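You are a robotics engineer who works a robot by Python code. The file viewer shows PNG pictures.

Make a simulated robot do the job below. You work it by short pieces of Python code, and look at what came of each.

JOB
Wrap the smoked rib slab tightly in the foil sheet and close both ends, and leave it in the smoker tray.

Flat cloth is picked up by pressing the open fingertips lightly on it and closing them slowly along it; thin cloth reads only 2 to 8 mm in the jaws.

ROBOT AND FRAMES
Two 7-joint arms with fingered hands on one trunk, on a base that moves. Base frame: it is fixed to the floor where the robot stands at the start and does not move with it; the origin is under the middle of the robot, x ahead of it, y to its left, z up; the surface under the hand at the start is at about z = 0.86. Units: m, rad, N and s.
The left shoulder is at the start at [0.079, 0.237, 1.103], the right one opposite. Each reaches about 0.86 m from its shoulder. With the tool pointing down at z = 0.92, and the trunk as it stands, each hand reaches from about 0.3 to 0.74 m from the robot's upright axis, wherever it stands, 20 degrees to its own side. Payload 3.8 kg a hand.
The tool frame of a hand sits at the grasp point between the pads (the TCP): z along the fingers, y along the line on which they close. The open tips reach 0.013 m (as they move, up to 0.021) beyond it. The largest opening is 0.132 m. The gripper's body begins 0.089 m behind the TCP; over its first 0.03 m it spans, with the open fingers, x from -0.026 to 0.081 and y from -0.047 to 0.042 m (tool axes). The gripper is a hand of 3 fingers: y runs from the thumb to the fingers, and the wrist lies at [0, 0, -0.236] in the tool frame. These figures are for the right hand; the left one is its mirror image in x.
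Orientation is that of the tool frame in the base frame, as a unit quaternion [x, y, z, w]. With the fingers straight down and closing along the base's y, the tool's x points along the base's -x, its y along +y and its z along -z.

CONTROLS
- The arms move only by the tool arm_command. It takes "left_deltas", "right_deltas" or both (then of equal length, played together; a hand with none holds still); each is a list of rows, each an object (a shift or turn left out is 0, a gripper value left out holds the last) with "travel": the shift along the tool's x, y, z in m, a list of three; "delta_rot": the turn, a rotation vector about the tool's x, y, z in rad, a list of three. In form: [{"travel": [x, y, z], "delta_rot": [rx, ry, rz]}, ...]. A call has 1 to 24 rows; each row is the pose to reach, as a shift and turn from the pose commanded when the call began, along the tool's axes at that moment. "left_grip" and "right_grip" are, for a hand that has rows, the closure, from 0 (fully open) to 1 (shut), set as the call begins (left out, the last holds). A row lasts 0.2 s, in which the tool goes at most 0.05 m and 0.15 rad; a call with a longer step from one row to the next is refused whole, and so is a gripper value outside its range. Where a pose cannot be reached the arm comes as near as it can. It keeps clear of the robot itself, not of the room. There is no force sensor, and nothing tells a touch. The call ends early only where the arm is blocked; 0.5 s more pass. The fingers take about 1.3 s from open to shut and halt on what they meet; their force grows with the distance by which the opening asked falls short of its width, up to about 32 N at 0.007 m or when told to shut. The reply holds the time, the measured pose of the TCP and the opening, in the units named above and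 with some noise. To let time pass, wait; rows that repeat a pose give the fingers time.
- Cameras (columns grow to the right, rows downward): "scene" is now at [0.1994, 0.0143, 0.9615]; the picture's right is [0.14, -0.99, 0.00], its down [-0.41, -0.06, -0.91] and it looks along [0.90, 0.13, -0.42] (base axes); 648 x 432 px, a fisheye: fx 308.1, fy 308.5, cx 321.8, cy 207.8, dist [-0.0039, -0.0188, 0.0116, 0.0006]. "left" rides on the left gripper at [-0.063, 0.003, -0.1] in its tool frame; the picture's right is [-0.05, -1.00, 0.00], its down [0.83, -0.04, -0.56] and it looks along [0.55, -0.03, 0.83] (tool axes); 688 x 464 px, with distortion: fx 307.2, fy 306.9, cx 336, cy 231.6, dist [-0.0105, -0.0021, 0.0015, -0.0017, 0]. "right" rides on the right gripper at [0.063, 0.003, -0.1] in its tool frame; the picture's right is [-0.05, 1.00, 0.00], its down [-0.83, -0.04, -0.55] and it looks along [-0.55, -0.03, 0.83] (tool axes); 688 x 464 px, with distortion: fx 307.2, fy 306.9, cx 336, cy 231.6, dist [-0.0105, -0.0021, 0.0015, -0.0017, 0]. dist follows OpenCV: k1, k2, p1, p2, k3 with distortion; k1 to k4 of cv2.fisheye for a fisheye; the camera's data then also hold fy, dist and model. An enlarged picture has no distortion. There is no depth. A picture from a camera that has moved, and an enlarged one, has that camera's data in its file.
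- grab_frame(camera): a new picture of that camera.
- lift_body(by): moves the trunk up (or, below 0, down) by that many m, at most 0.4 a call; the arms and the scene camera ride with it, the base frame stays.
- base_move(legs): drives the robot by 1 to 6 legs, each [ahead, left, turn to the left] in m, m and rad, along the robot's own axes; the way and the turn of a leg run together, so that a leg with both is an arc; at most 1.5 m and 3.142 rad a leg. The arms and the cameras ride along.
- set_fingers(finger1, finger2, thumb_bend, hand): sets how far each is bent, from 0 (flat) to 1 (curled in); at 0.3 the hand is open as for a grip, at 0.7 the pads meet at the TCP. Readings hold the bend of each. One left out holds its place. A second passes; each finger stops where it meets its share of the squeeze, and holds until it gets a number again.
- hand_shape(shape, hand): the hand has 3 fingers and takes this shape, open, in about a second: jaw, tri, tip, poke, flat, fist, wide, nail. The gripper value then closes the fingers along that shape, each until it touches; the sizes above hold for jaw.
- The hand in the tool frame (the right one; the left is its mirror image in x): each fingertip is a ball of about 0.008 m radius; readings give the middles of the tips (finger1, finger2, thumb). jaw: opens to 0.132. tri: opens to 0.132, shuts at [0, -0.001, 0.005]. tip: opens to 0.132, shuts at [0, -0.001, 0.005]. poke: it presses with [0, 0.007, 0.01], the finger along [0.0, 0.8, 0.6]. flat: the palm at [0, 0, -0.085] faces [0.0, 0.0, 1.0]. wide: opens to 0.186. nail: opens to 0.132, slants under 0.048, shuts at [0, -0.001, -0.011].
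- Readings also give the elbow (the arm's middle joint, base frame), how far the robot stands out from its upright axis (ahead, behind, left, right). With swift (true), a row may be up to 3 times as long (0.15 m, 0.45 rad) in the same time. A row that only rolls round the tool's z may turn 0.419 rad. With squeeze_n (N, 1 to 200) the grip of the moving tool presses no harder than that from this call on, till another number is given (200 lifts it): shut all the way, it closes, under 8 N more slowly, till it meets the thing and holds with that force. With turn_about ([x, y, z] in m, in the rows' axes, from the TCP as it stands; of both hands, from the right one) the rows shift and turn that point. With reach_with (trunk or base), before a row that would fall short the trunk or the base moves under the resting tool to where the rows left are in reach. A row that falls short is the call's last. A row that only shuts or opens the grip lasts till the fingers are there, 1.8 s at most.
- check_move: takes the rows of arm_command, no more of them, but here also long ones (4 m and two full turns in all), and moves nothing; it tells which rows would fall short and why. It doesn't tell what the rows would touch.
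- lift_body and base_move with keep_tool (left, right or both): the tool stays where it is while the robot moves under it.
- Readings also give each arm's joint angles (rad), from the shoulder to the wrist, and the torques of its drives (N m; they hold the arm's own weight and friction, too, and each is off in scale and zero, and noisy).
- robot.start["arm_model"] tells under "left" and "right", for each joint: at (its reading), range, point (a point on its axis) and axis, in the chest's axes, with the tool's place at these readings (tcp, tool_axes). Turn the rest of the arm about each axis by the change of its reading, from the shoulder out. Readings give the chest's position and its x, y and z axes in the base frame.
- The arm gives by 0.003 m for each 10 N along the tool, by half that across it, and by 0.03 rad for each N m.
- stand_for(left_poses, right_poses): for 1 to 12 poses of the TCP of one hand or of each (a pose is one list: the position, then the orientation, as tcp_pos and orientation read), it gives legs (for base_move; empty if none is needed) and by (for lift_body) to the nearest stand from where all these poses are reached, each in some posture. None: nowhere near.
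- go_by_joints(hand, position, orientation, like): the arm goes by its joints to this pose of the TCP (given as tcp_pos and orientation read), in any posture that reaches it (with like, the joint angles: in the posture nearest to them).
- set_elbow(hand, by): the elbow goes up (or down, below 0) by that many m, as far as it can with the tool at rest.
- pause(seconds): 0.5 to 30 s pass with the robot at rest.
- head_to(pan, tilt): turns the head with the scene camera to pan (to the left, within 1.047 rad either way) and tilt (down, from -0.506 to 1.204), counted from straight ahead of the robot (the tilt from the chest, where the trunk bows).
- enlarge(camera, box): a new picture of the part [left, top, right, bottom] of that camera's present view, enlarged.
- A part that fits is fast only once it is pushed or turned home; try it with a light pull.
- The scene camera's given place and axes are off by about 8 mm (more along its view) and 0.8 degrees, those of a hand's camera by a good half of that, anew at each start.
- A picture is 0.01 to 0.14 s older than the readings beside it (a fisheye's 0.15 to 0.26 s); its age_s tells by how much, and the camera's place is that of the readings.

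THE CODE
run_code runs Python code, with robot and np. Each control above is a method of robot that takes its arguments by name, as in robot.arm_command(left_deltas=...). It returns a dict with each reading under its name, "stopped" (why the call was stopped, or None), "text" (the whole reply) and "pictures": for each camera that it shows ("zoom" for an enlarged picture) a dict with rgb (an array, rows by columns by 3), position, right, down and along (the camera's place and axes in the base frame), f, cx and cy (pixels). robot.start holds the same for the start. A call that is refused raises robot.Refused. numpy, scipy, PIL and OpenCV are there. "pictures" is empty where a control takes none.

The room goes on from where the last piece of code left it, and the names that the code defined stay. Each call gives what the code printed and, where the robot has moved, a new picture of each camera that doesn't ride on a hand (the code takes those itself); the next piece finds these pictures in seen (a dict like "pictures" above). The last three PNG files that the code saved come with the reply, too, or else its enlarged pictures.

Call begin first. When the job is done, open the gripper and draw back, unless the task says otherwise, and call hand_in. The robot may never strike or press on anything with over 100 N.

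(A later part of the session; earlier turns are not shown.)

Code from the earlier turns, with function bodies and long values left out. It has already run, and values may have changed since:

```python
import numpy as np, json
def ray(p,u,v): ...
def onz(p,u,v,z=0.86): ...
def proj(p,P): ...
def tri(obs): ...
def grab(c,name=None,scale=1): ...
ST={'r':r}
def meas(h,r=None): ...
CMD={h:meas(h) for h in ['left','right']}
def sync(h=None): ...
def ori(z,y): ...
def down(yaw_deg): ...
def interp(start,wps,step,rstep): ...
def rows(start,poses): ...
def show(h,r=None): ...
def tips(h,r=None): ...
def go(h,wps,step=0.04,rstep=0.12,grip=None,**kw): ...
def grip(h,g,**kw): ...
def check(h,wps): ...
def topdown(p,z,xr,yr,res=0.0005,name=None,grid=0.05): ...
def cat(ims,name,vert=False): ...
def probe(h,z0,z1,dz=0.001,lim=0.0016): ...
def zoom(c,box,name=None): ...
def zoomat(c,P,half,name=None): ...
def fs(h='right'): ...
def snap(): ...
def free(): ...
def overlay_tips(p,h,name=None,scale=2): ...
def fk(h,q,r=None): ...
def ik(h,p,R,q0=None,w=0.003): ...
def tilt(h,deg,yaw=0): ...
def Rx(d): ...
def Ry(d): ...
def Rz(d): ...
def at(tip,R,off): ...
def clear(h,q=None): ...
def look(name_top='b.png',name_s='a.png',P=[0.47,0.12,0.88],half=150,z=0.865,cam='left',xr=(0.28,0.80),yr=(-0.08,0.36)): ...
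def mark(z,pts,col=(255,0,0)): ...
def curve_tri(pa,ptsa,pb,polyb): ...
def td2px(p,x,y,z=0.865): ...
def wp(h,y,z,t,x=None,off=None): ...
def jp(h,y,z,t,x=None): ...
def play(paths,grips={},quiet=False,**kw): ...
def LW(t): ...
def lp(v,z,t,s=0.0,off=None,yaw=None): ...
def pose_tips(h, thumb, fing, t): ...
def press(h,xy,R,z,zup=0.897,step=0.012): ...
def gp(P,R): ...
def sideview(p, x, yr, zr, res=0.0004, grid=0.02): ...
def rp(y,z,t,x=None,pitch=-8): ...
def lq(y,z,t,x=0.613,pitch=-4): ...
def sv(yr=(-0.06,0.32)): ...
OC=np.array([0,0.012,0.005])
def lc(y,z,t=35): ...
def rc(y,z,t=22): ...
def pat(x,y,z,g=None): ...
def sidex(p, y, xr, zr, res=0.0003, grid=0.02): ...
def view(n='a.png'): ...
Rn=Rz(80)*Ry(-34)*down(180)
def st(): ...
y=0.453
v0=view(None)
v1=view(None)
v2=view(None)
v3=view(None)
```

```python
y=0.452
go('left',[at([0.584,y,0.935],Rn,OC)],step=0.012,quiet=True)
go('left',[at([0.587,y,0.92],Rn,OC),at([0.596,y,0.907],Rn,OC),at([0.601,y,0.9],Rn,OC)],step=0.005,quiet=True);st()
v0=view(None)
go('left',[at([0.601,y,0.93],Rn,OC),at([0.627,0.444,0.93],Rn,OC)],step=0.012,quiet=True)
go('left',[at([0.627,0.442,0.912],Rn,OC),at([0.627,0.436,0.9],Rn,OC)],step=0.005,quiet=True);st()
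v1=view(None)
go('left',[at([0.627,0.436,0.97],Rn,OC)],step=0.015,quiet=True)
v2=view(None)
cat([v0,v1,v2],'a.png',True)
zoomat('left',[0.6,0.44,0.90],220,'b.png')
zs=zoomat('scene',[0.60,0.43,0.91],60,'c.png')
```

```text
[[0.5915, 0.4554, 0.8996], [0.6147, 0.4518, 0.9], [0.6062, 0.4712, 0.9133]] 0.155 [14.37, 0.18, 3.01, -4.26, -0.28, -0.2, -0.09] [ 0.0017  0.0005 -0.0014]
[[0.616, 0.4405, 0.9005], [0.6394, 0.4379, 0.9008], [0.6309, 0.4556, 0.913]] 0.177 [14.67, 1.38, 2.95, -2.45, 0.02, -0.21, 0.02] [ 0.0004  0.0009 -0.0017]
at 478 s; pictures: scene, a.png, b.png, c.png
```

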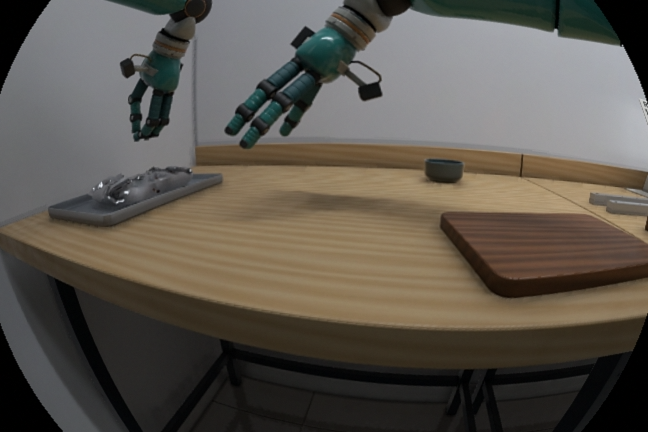

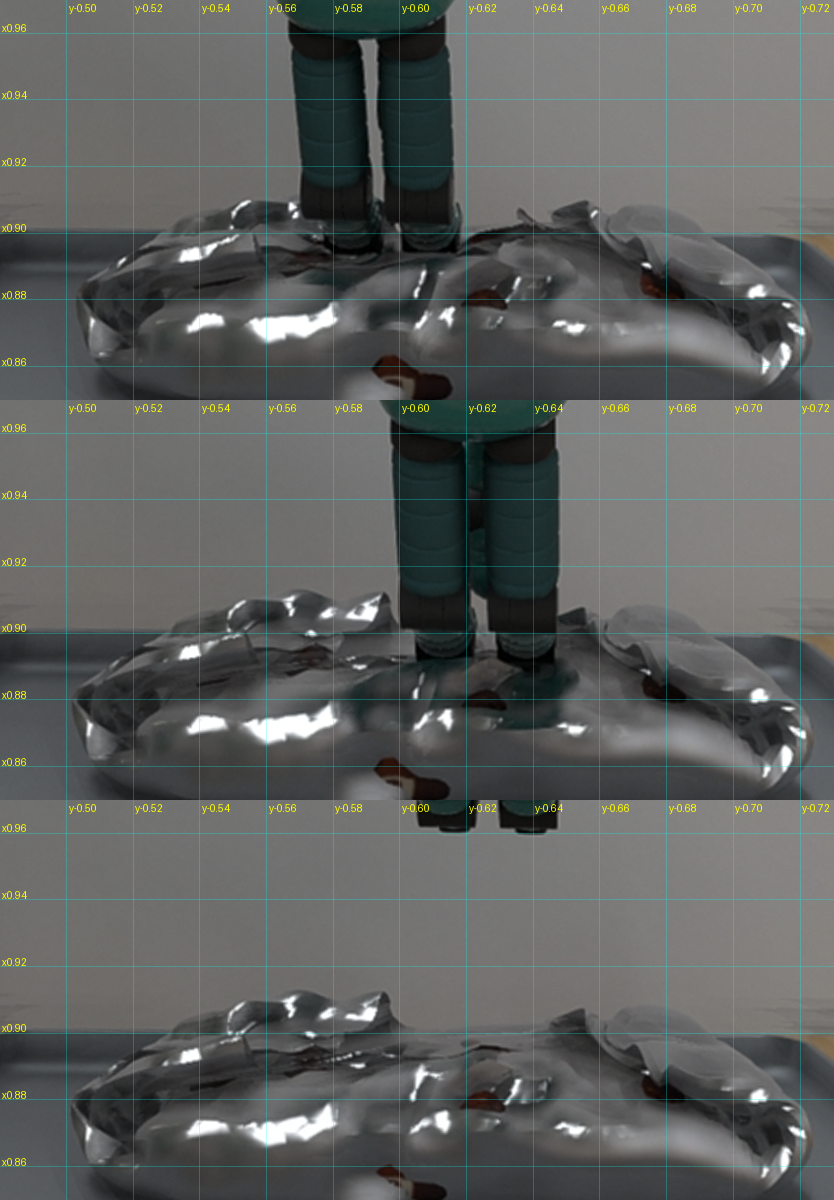

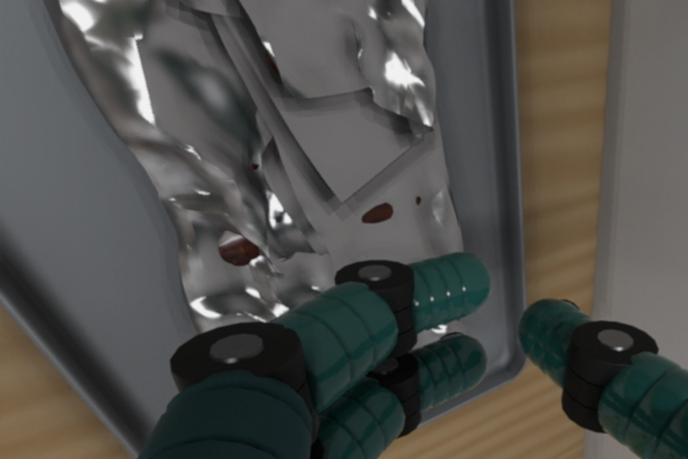

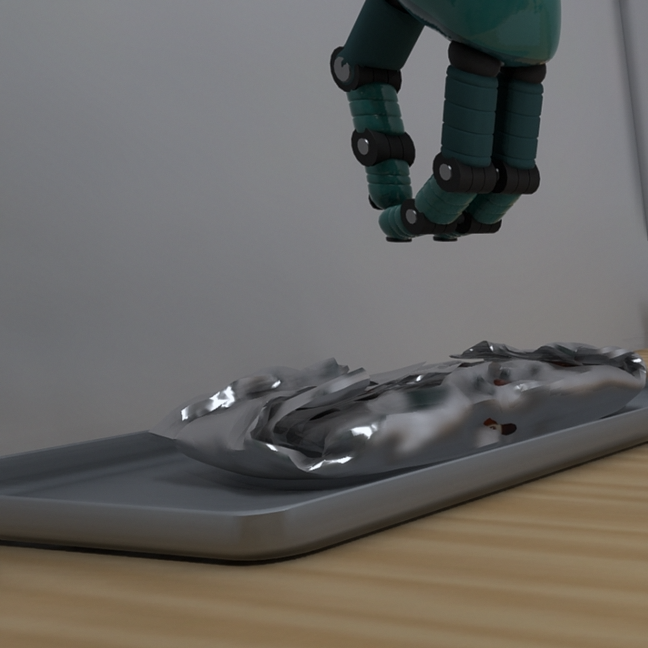

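```python
go('left',[at([0.627,0.436,1.0],Rn,OC)],step=0.02,quiet=True)
go('left',[([0.63,0.43,1.02],down(180))],step=0.02,grip=0.0,quiet=True)
print(ST['r']['stands out'],ST['r']['left_elbow'],ST['r']['left_joint angles'])
go('left',[([0.63,0.43,1.02],down(135)),([0.60,0.43,1.02],down(90))],step=0.02,quiet=True)
print(ST['r']['stands out'],ST['r']['left_elbow'],ST['r']['left_joint angles'])
p=grab('left','a.png')
zl=zoomat('left',[0.605,0.43,0.89],170,'b.png')
topdown(zl,0.895,(0.48,0.73),(0.35,0.51),res=0.0003,name='c.png',grid=0.02)
```

```text
[0.698, 0.28, 0.517, 0.312] [0.3377, 0.4283, 1.2126] [2.279, 1.253, -1.778, 0.894, -1.182, 1.677, 0.089]
[0.669, 0.28, 0.534, 0.312] [0.3051, 0.4617, 1.2052] [2.232, 1.388, -1.641, 1.124, -1.264, 1.696, -1.368]
at 485 s; pictures: scene, a.png, b.png, c.png
```

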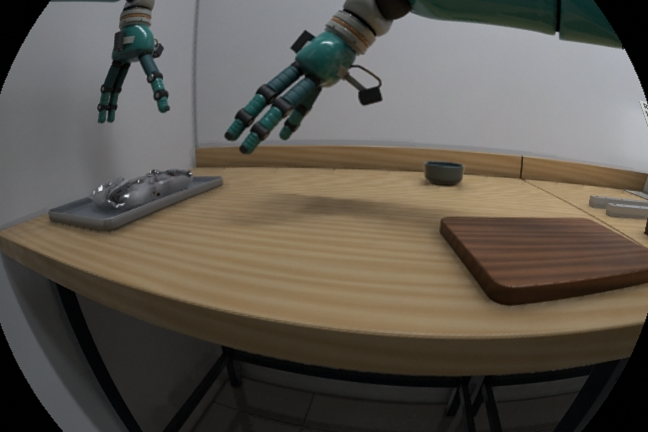

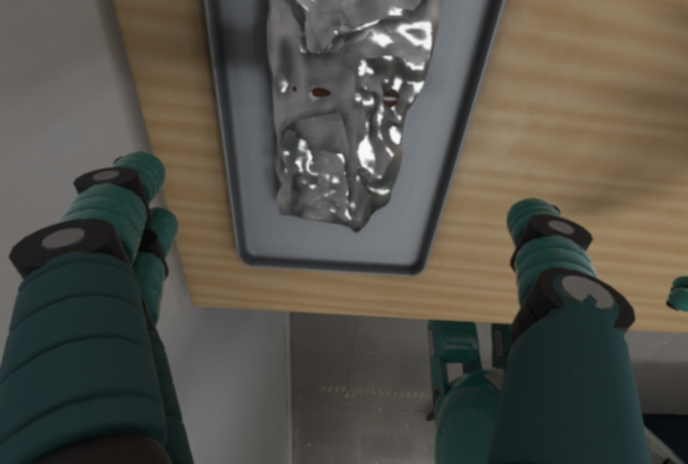

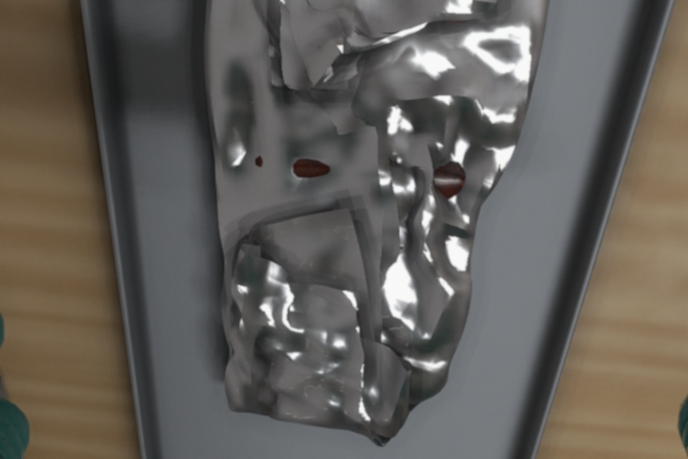

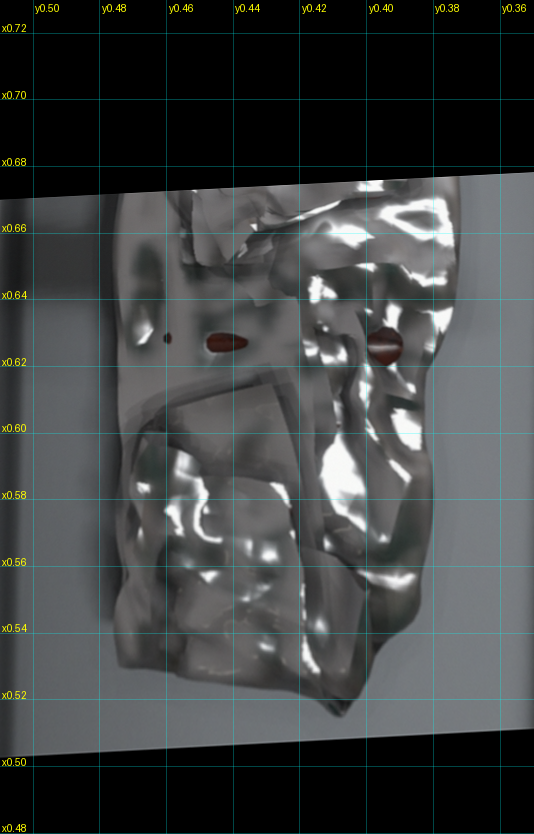

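```python
go('left',[([0.675,0.43,1.0],down(90))],step=0.02,quiet=True)
print(ST['r']['stands out'],ST['r']['left_elbow'],ST['r']['left_joint angles'])
zl=zoomat('left',[0.635,0.43,0.89],220,'a.png')
z1=zoomat('right',[0.53,0.42,0.885],60)
z2=zoomat('right',[0.69,0.42,0.885],60)
cat([z1['rgb'][::-1,::-1].copy(),z2['rgb'][::-1,::-1].copy()],'b.png')
zs=zoomat('scene',[0.58,0.43,0.89],54,'c.png')
```

```text
[0.743, 0.28, 0.513, 0.312] [0.3879, 0.3638, 1.177] [2.183, 0.988, -1.714, 0.393, -1.223, 1.731, -1.703]
at 486 s; pictures: scene, a.png, b.png, c.png
```

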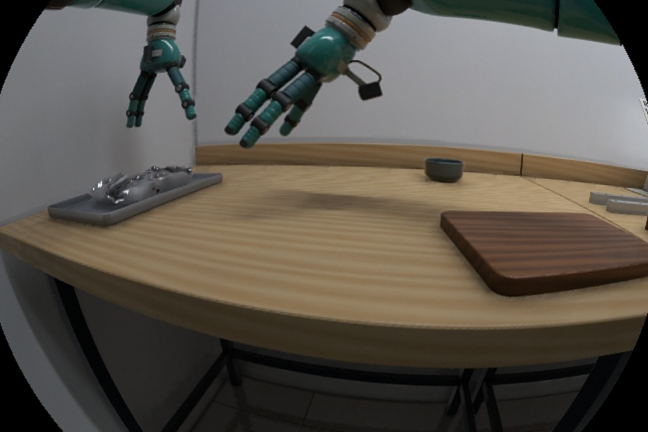

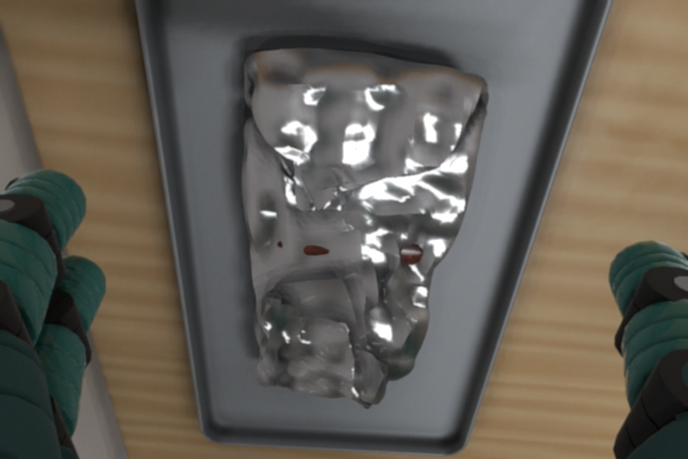

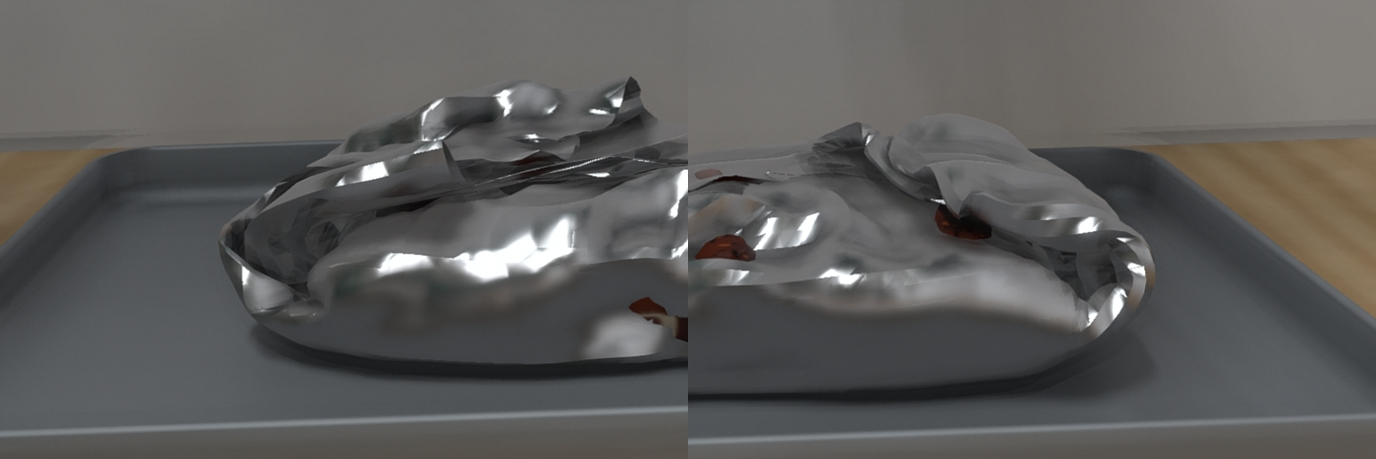

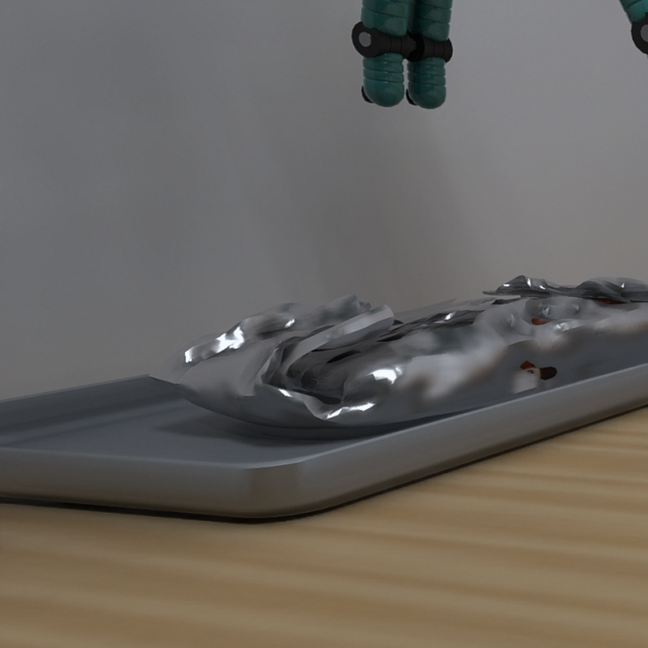

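```python
p=grab('left')
print(p['position'])
zl=zoomat('left',[0.635,0.43,0.89],230)
topdown(zl,0.878,(0.48,0.74),(0.33,0.53),res=0.0003,name='a.png',grid=0.02)
```

```text
[0.7381 0.433  1.0987]
at 486 s; pictures: a.png
```

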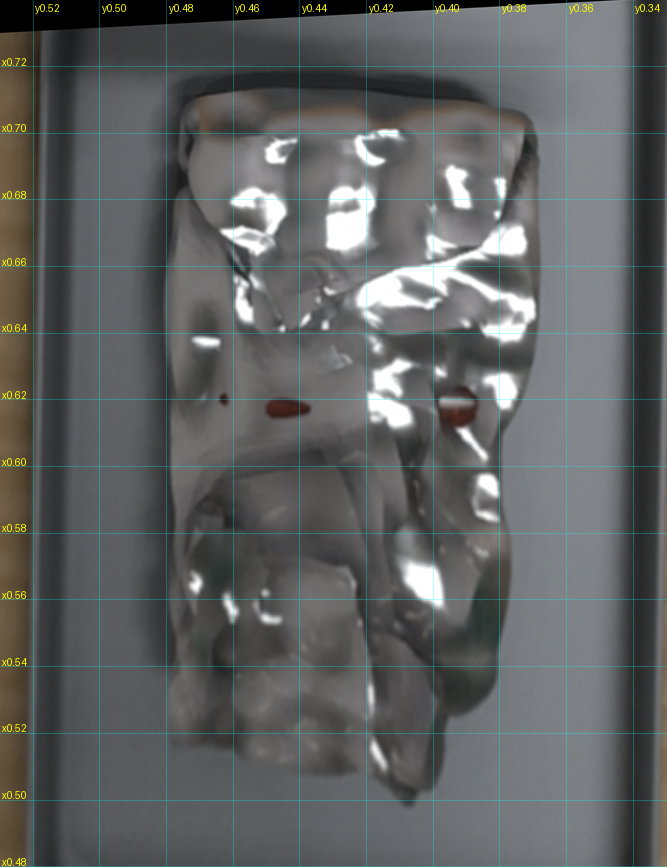

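```python
go('left',[([0.66,0.423,0.98],down(135)),([0.66,0.423,0.97],down(200)),([0.662,0.422,0.95],down(270))],step=0.02,grip=0.06,quiet=True)
print(ST['r']['stands out'],ST['r']['left_elbow'],ST['r']['left_joint angles']);fs('left');print(tips('left').round(4).tolist())
check('left',[([0.662,0.422,0.888],down(270))])
view('a.png')
zoomat('left',[0.66,0.425,0.89],260,'b.png')
zs=zoomat('scene',[0.62,0.43,0.91],60,'c.png')
```

```text
[0.683, 0.28, 0.505, 0.312] [0.3644, 0.4043, 1.1792] [2.208, 1.133, -1.901, 0.763, -1.079, 1.541, 1.604]
jaw 0.1243 [0.32, 0.32, 0.32] [[-0.0111, 0.0703, 0.0055], [0.0121, 0.0704, 0.0054], [0.0005, -0.0707, 0.0042]] None
[[0.6517, 0.3538, 0.9433], [0.6749, 0.3539, 0.9433], [0.6622, 0.4949, 0.9448]]
every row is in reach
left fingertips at the last pose, as now bent (base frame): [[0.651, 0.353, 0.881], [0.675, 0.353, 0.881], [0.662, 0.494, 0.883]]
at 492 s; pictures: scene, a.png, b.png, c.png
```

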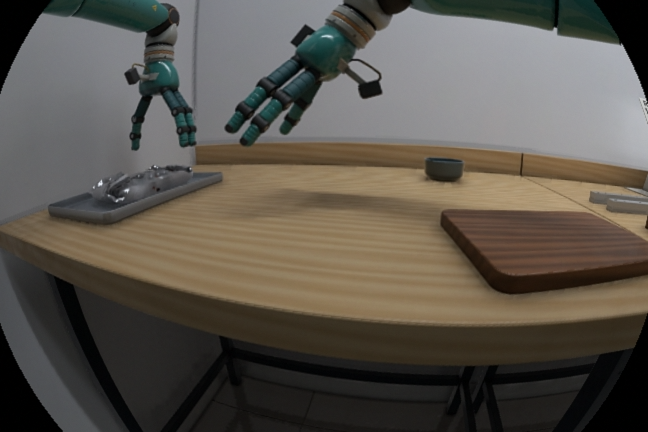

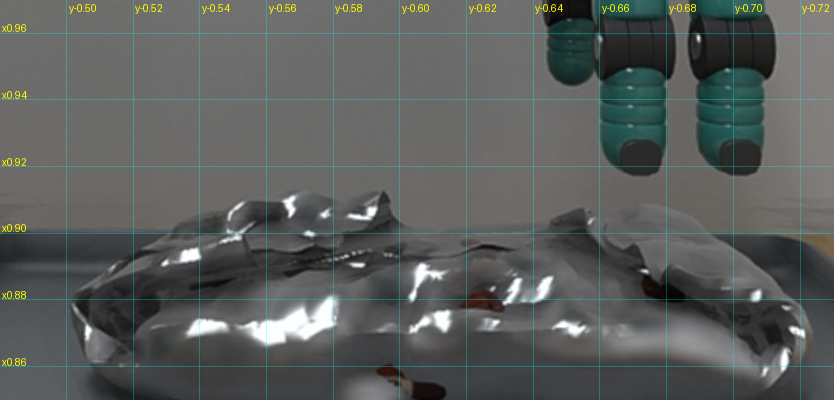

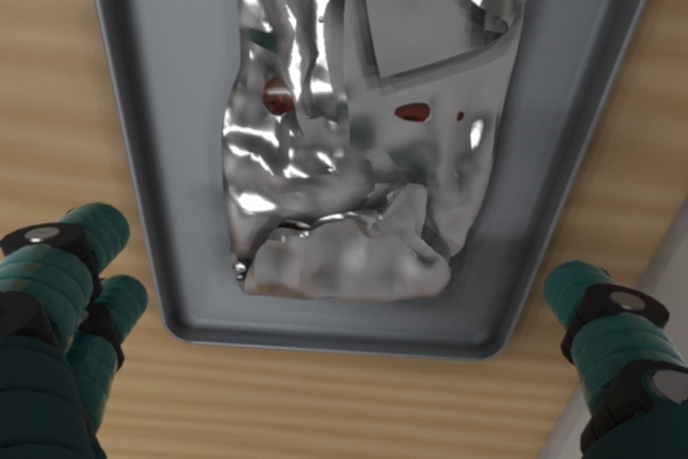

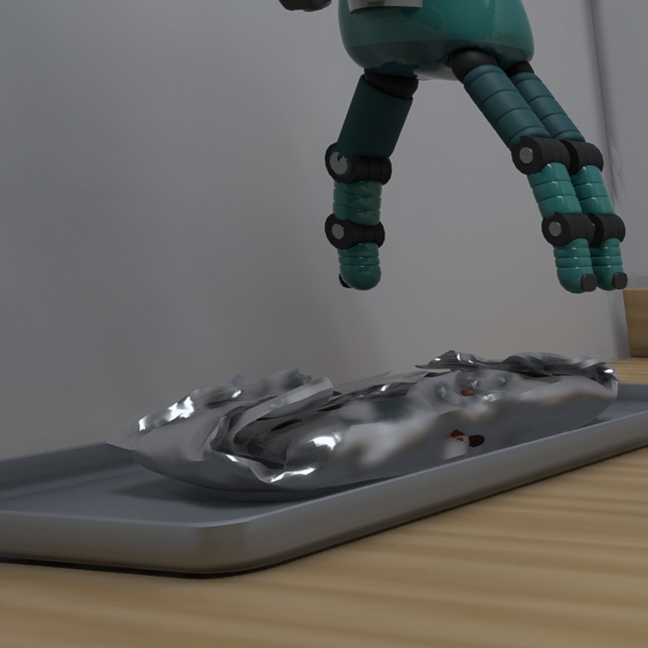

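```python
go('left',[([0.662,0.425,0.91],down(270)),([0.662,0.425,0.891],down(270))],step=0.01,quiet=True);st()
for g in (0.18,0.27):
    grip('left',g,squeeze_n=4,quiet=True);fs('left');st()
view('a.png')
zoomat('left',[0.66,0.425,0.89],300,'b.png')
zs=zoomat('scene',[0.62,0.43,0.91],60,'c.png')
```

```text
[[0.6518, 0.3561, 0.8849], [0.675, 0.356, 0.885], [0.6628, 0.4971, 0.8862]] 0.175 [18.73, 5.03, 2.76, -3.18, 0.0, -0.06, 0.0] [ 0.0006  0.0014 -0.0006]
jaw 0.1055 [0.38, 0.4, 0.38] [[-0.0123, 0.0598, 0.006], [0.012, 0.0573, 0.0054], [-0.0002, -0.0598, 0.0045]] None
[[0.6504, 0.3668, 0.8847], [0.6747, 0.3693, 0.8853], [0.6621, 0.4864, 0.8862]] 0.175 [19.28, 4.04, 2.76, -3.91, 0.04, 0.0, 0.02] [ 0.0005  0.0016 -0.0003]
jaw 0.0973 [0.41, 0.42, 0.4] [[-0.0118, 0.0559, 0.0062], [0.0117, 0.0534, 0.0051], [0.0005, -0.0559, 0.0051]] None
[[0.6509, 0.3706, 0.8844], [0.6744, 0.3731, 0.8855], [0.6628, 0.4824, 0.8855]] 0.175 [19.08, 4.57, 2.67, -4.13, 0.04, -0.04, 0.06] [ 0.0005  0.0015 -0.0004]
at 497 s; pictures: scene, a.png, b.png, c.png
```

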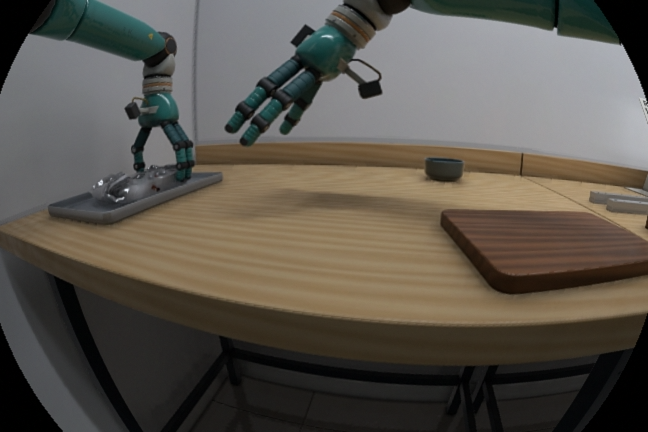

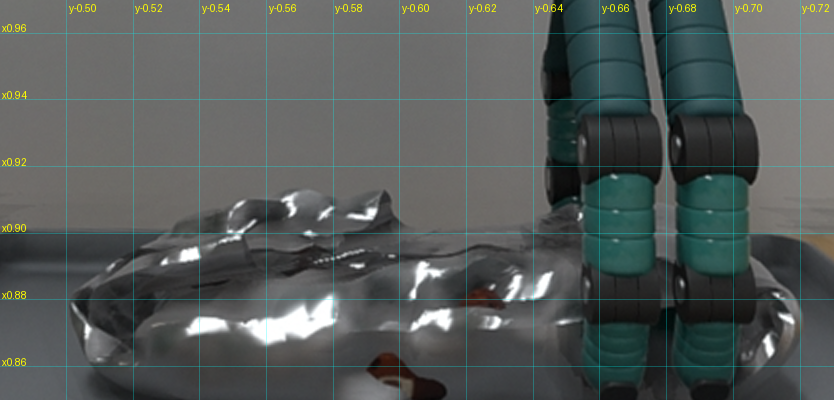

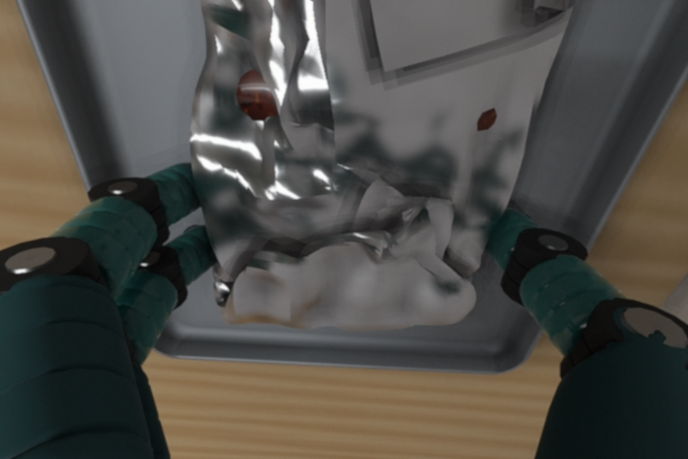

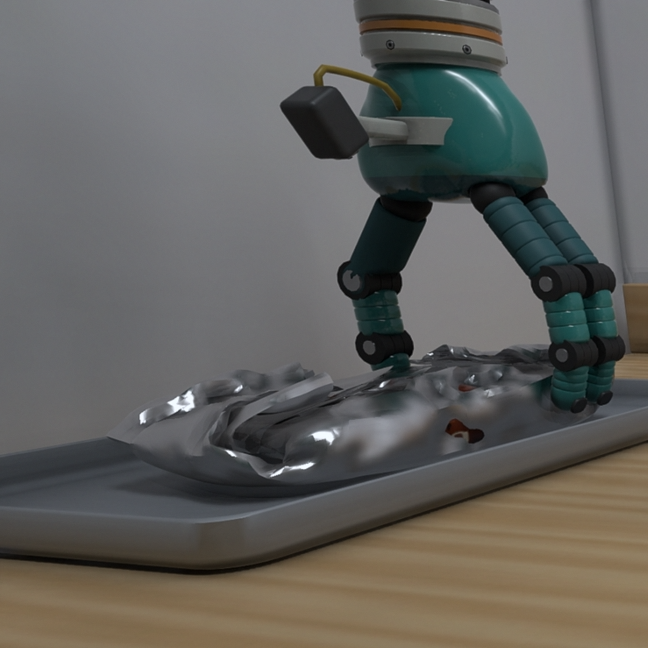

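```python
grip('left',0.34,squeeze_n=4,quiet=True);fs('left');st()
i0=zoomat('left',[0.66,0.425,0.89],300)['rgb']
grip('left',0.07,quiet=True);fs('left');st()
i1=zoomat('left',[0.66,0.425,0.89],300)['rgb']
go('left',[([0.662,0.425,0.96],down(270))],step=0.012,quiet=True)
view('a.png')
i2=zoomat('left',[0.66,0.425,0.89],260)['rgb']
cat([i0,i1,i2],'b.png',True)
zs=zoomat('scene',[0.62,0.43,0.91],60,'c.png')
```

```text
jaw 0.0863 [0.44, 0.45, 0.44] [[-0.0126, 0.0513, 0.0059], [0.0121, 0.0502, 0.0057], [0.0002, -0.0506, 0.0048]] None
[[0.6501, 0.3752, 0.8847], [0.6748, 0.3764, 0.8849], [0.6625, 0.4772, 0.8858]] 0.175 [18.9, 4.8, 2.72, -3.97, 0.06, -0.14, -0.07] [ 0.0005  0.0016 -0.0004]
jaw 0.1213 [0.33, 0.33, 0.34] [[-0.012, 0.069, 0.0049], [0.0118, 0.0691, 0.0047], [0.0004, -0.0705, 0.0044]] None
[[0.6509, 0.3575, 0.8857], [0.6747, 0.3574, 0.8859], [0.6627, 0.497, 0.8862]] 0.175 [18.93, 4.3, 2.78, -3.63, 0.01, 0.03, 0.02] [ 0.0006  0.0015 -0.0004]
at 501 s; pictures: scene, a.png, b.png, c.png
```

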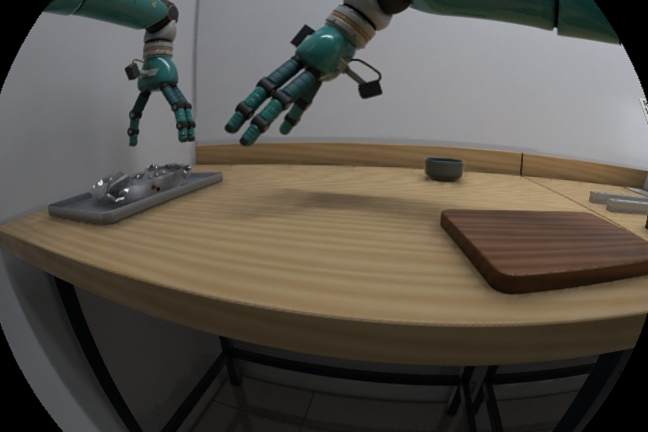

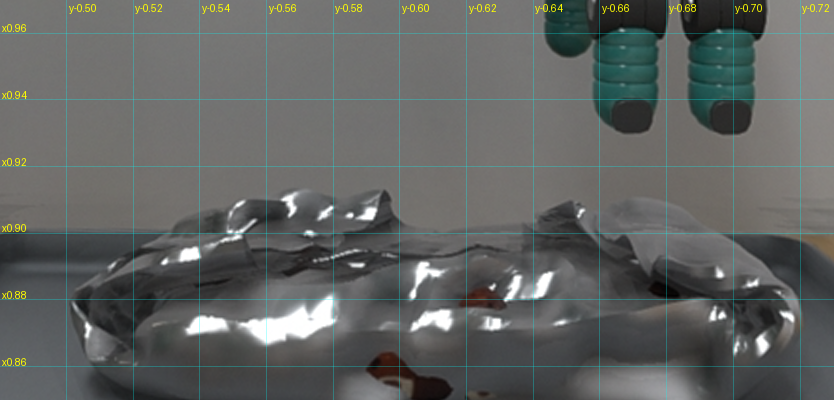

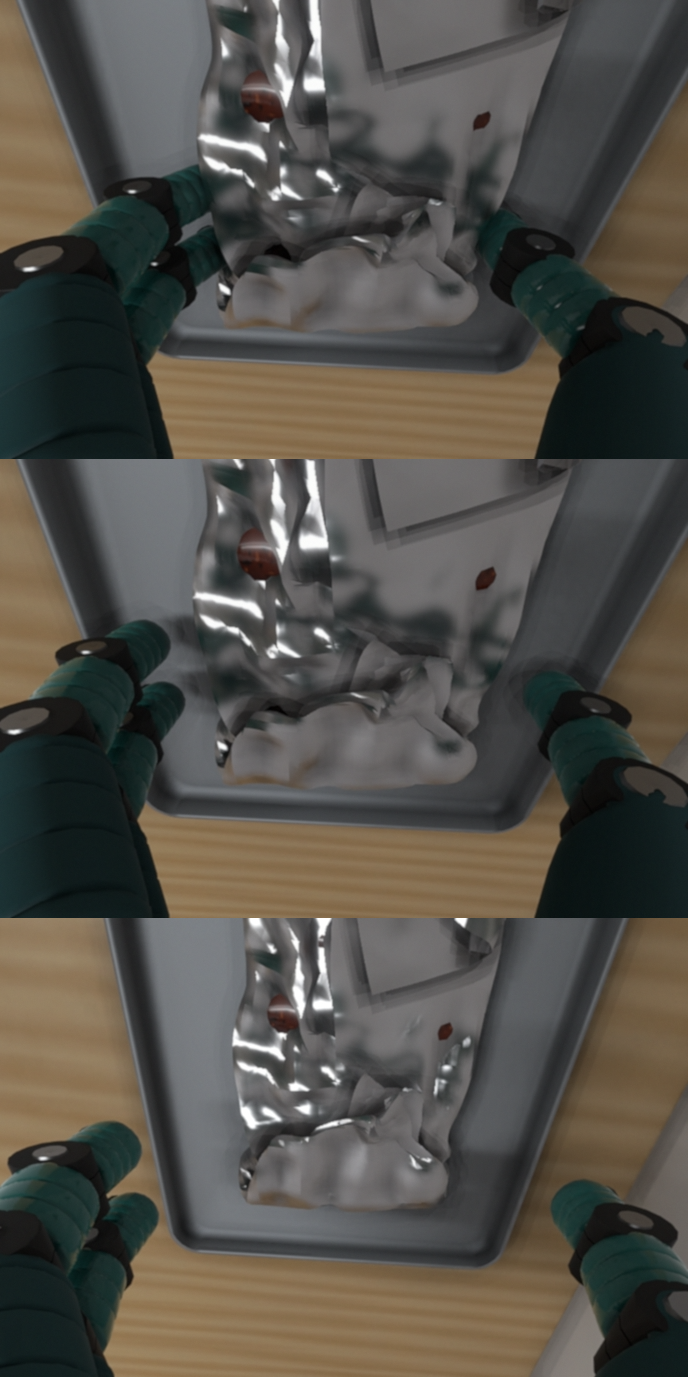

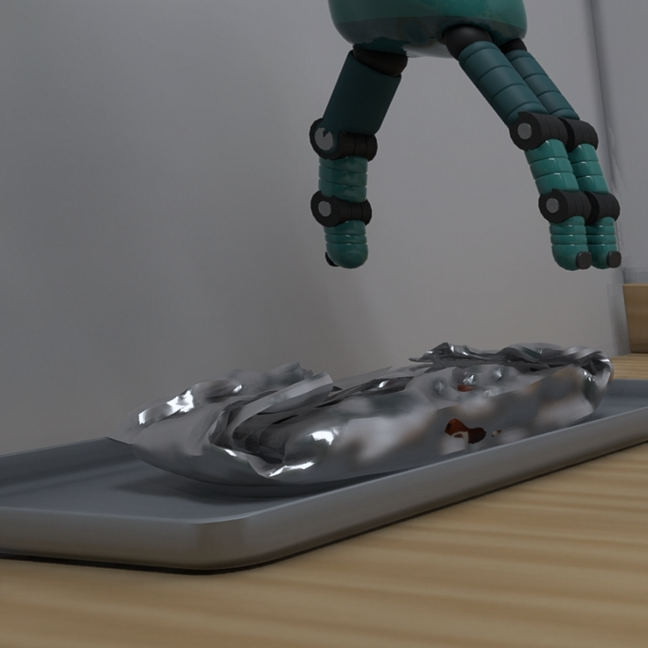

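```python
go('left',[([0.66,0.425,1.0],down(200)),([0.665,0.43,1.0],down(135)),([0.672,0.43,1.0],down(90))],step=0.02,grip=0.0,quiet=True)
print(ST['r']['stands out'],ST['r']['left_elbow'])
v0=view(None)
ST['r']=robot.pause(seconds=5)
v1=view(None)
cat([v0,v1],'a.png',True)
zl=zoomat('left',[0.635,0.43,0.89],230,'b.png')
topdown(zl,0.878,(0.48,0.74),(0.33,0.53),res=0.0003,name='c.png',grid=0.02)
for h,p,R in [('right',[0.56,-0.06,1.06],Rx(20)*down(180)),('left',[0.58,0.24,1.08],down(90))]:
    q,e1,e2,pts=ik(h,np.array(p),R);print(h,q.round(2),e1,e2,pts[3].round(3),clear(h,q))
```

```text
[0.742, 0.28, 0.514, 0.312] [0.388, 0.3665, 1.1771]
right [ 2.14  0.99 -1.13  1.47  1.98 -1.58 -2.1 ] 2.3485662462956314e-05 1.1957824839437032e-05 [ 0.387 -0.365  1.185] 0.183
left [ 2.42  1.18 -1.59  1.34 -1.15  1.77 -0.89] 7.690355715383893e-05 0.00018775783807178638 [0.338 0.401 1.247] 0.199
at 512 s; pictures: scene, a.png, b.png, c.png
```

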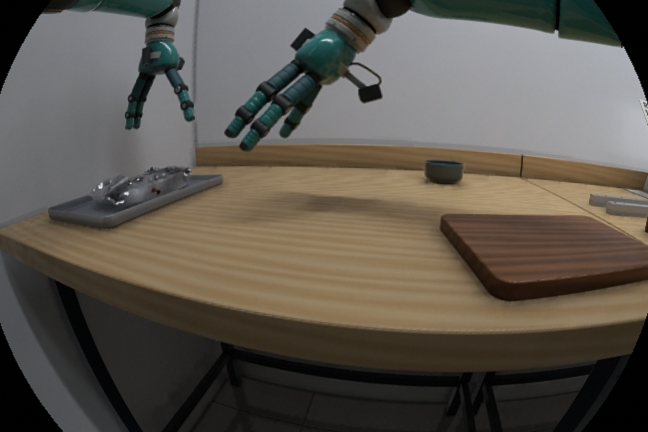

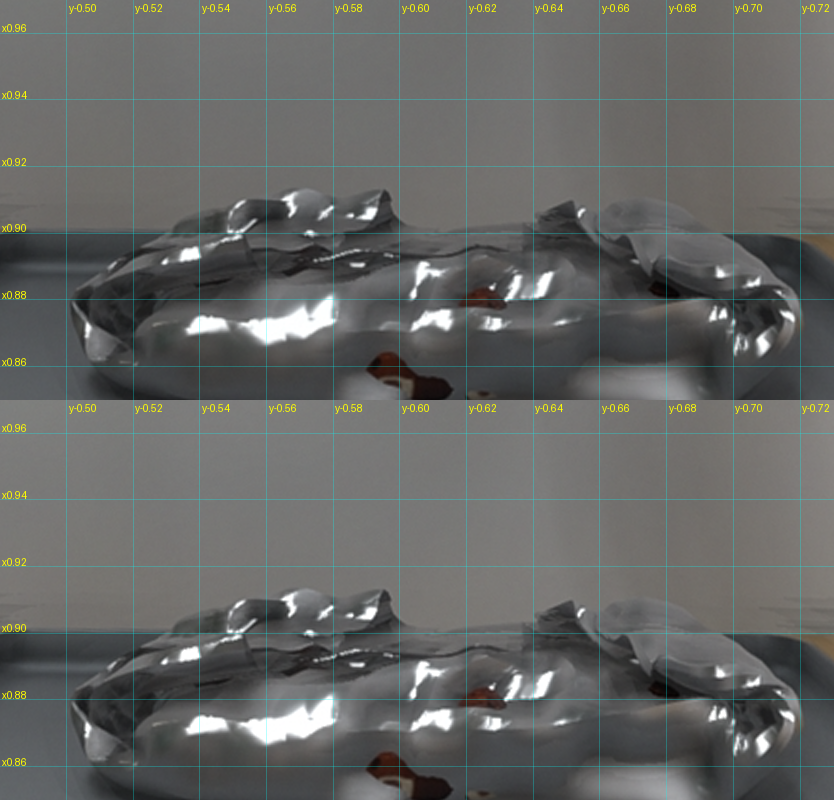

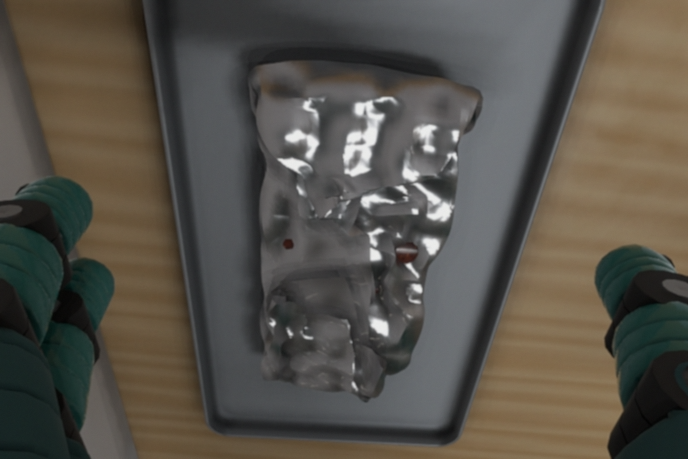

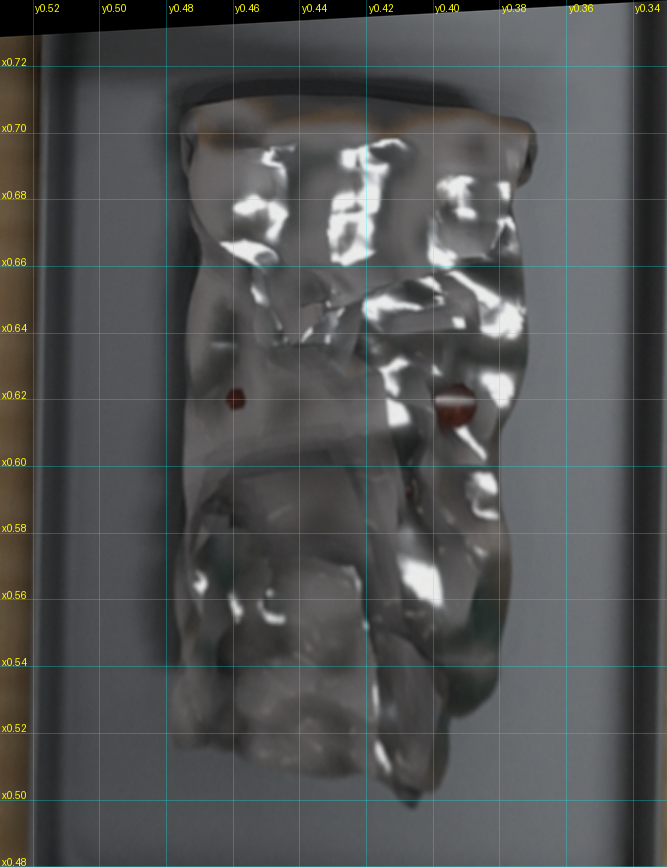

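```python
go('right',[([0.59,0.13,1.04],Rx(35)*down(180)),([0.56,-0.06,1.07],Rx(20)*down(180))],step=0.025,quiet=True)
print(clear('right'),ST['r']['right_elbow'])
go('left',[([0.63,0.38,1.06],down(90)),([0.57,0.22,1.09],down(90))],step=0.025,quiet=True)
print(clear('left'),ST['r']['stands out']);fs('left');fs('right')
ST['r']=robot.pause(seconds=2)
grab('left','a.png')
zs=zoomat('scene',[0.60,0.43,0.89],70,'b.png')
```

```text
0.184 [0.3857, -0.3661, 1.1888]
0.207 [0.638, 0.28, 0.468, 0.437]
jaw 0.1314 [0.3, 0.3, 0.3] [[-0.0122, 0.0748, 0.005], [0.0118, 0.0737, 0.005], [0.0004, -0.0755, 0.0042]] None
jaw 0.1315 [0.3, 0.3, 0.3] [[0.0117, 0.075, 0.0045], [-0.0128, 0.0746, 0.0054], [-0.0005, -0.0753, 0.005]] None
at 519 s; pictures: scene, a.png, b.png
```

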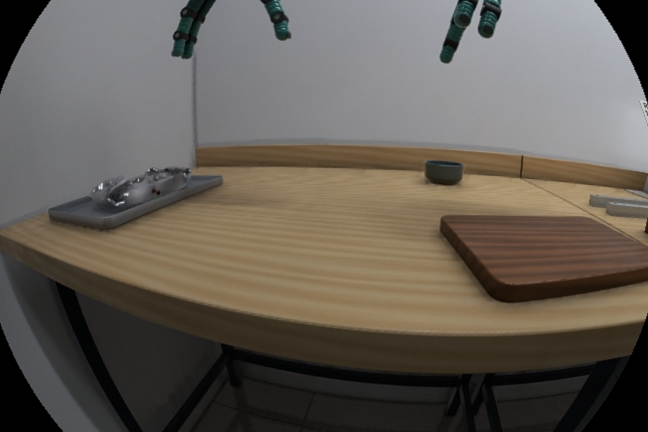

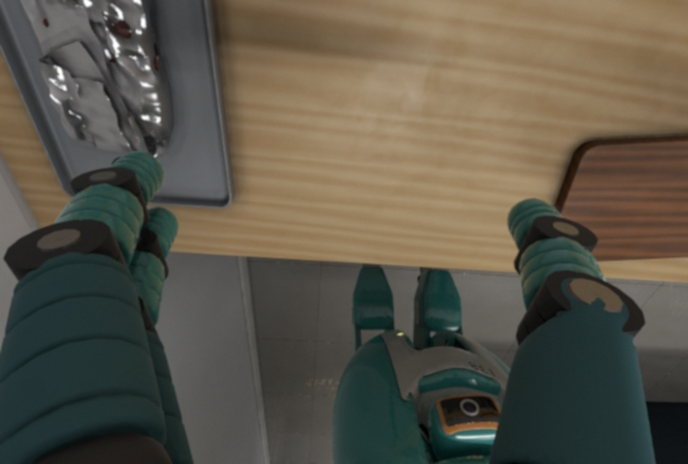

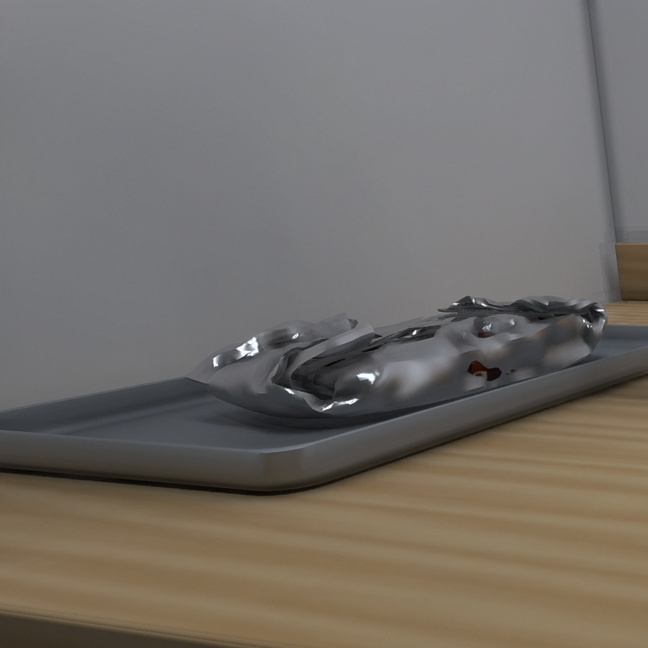

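Request:
hand_in()

```text
Handed in.
```

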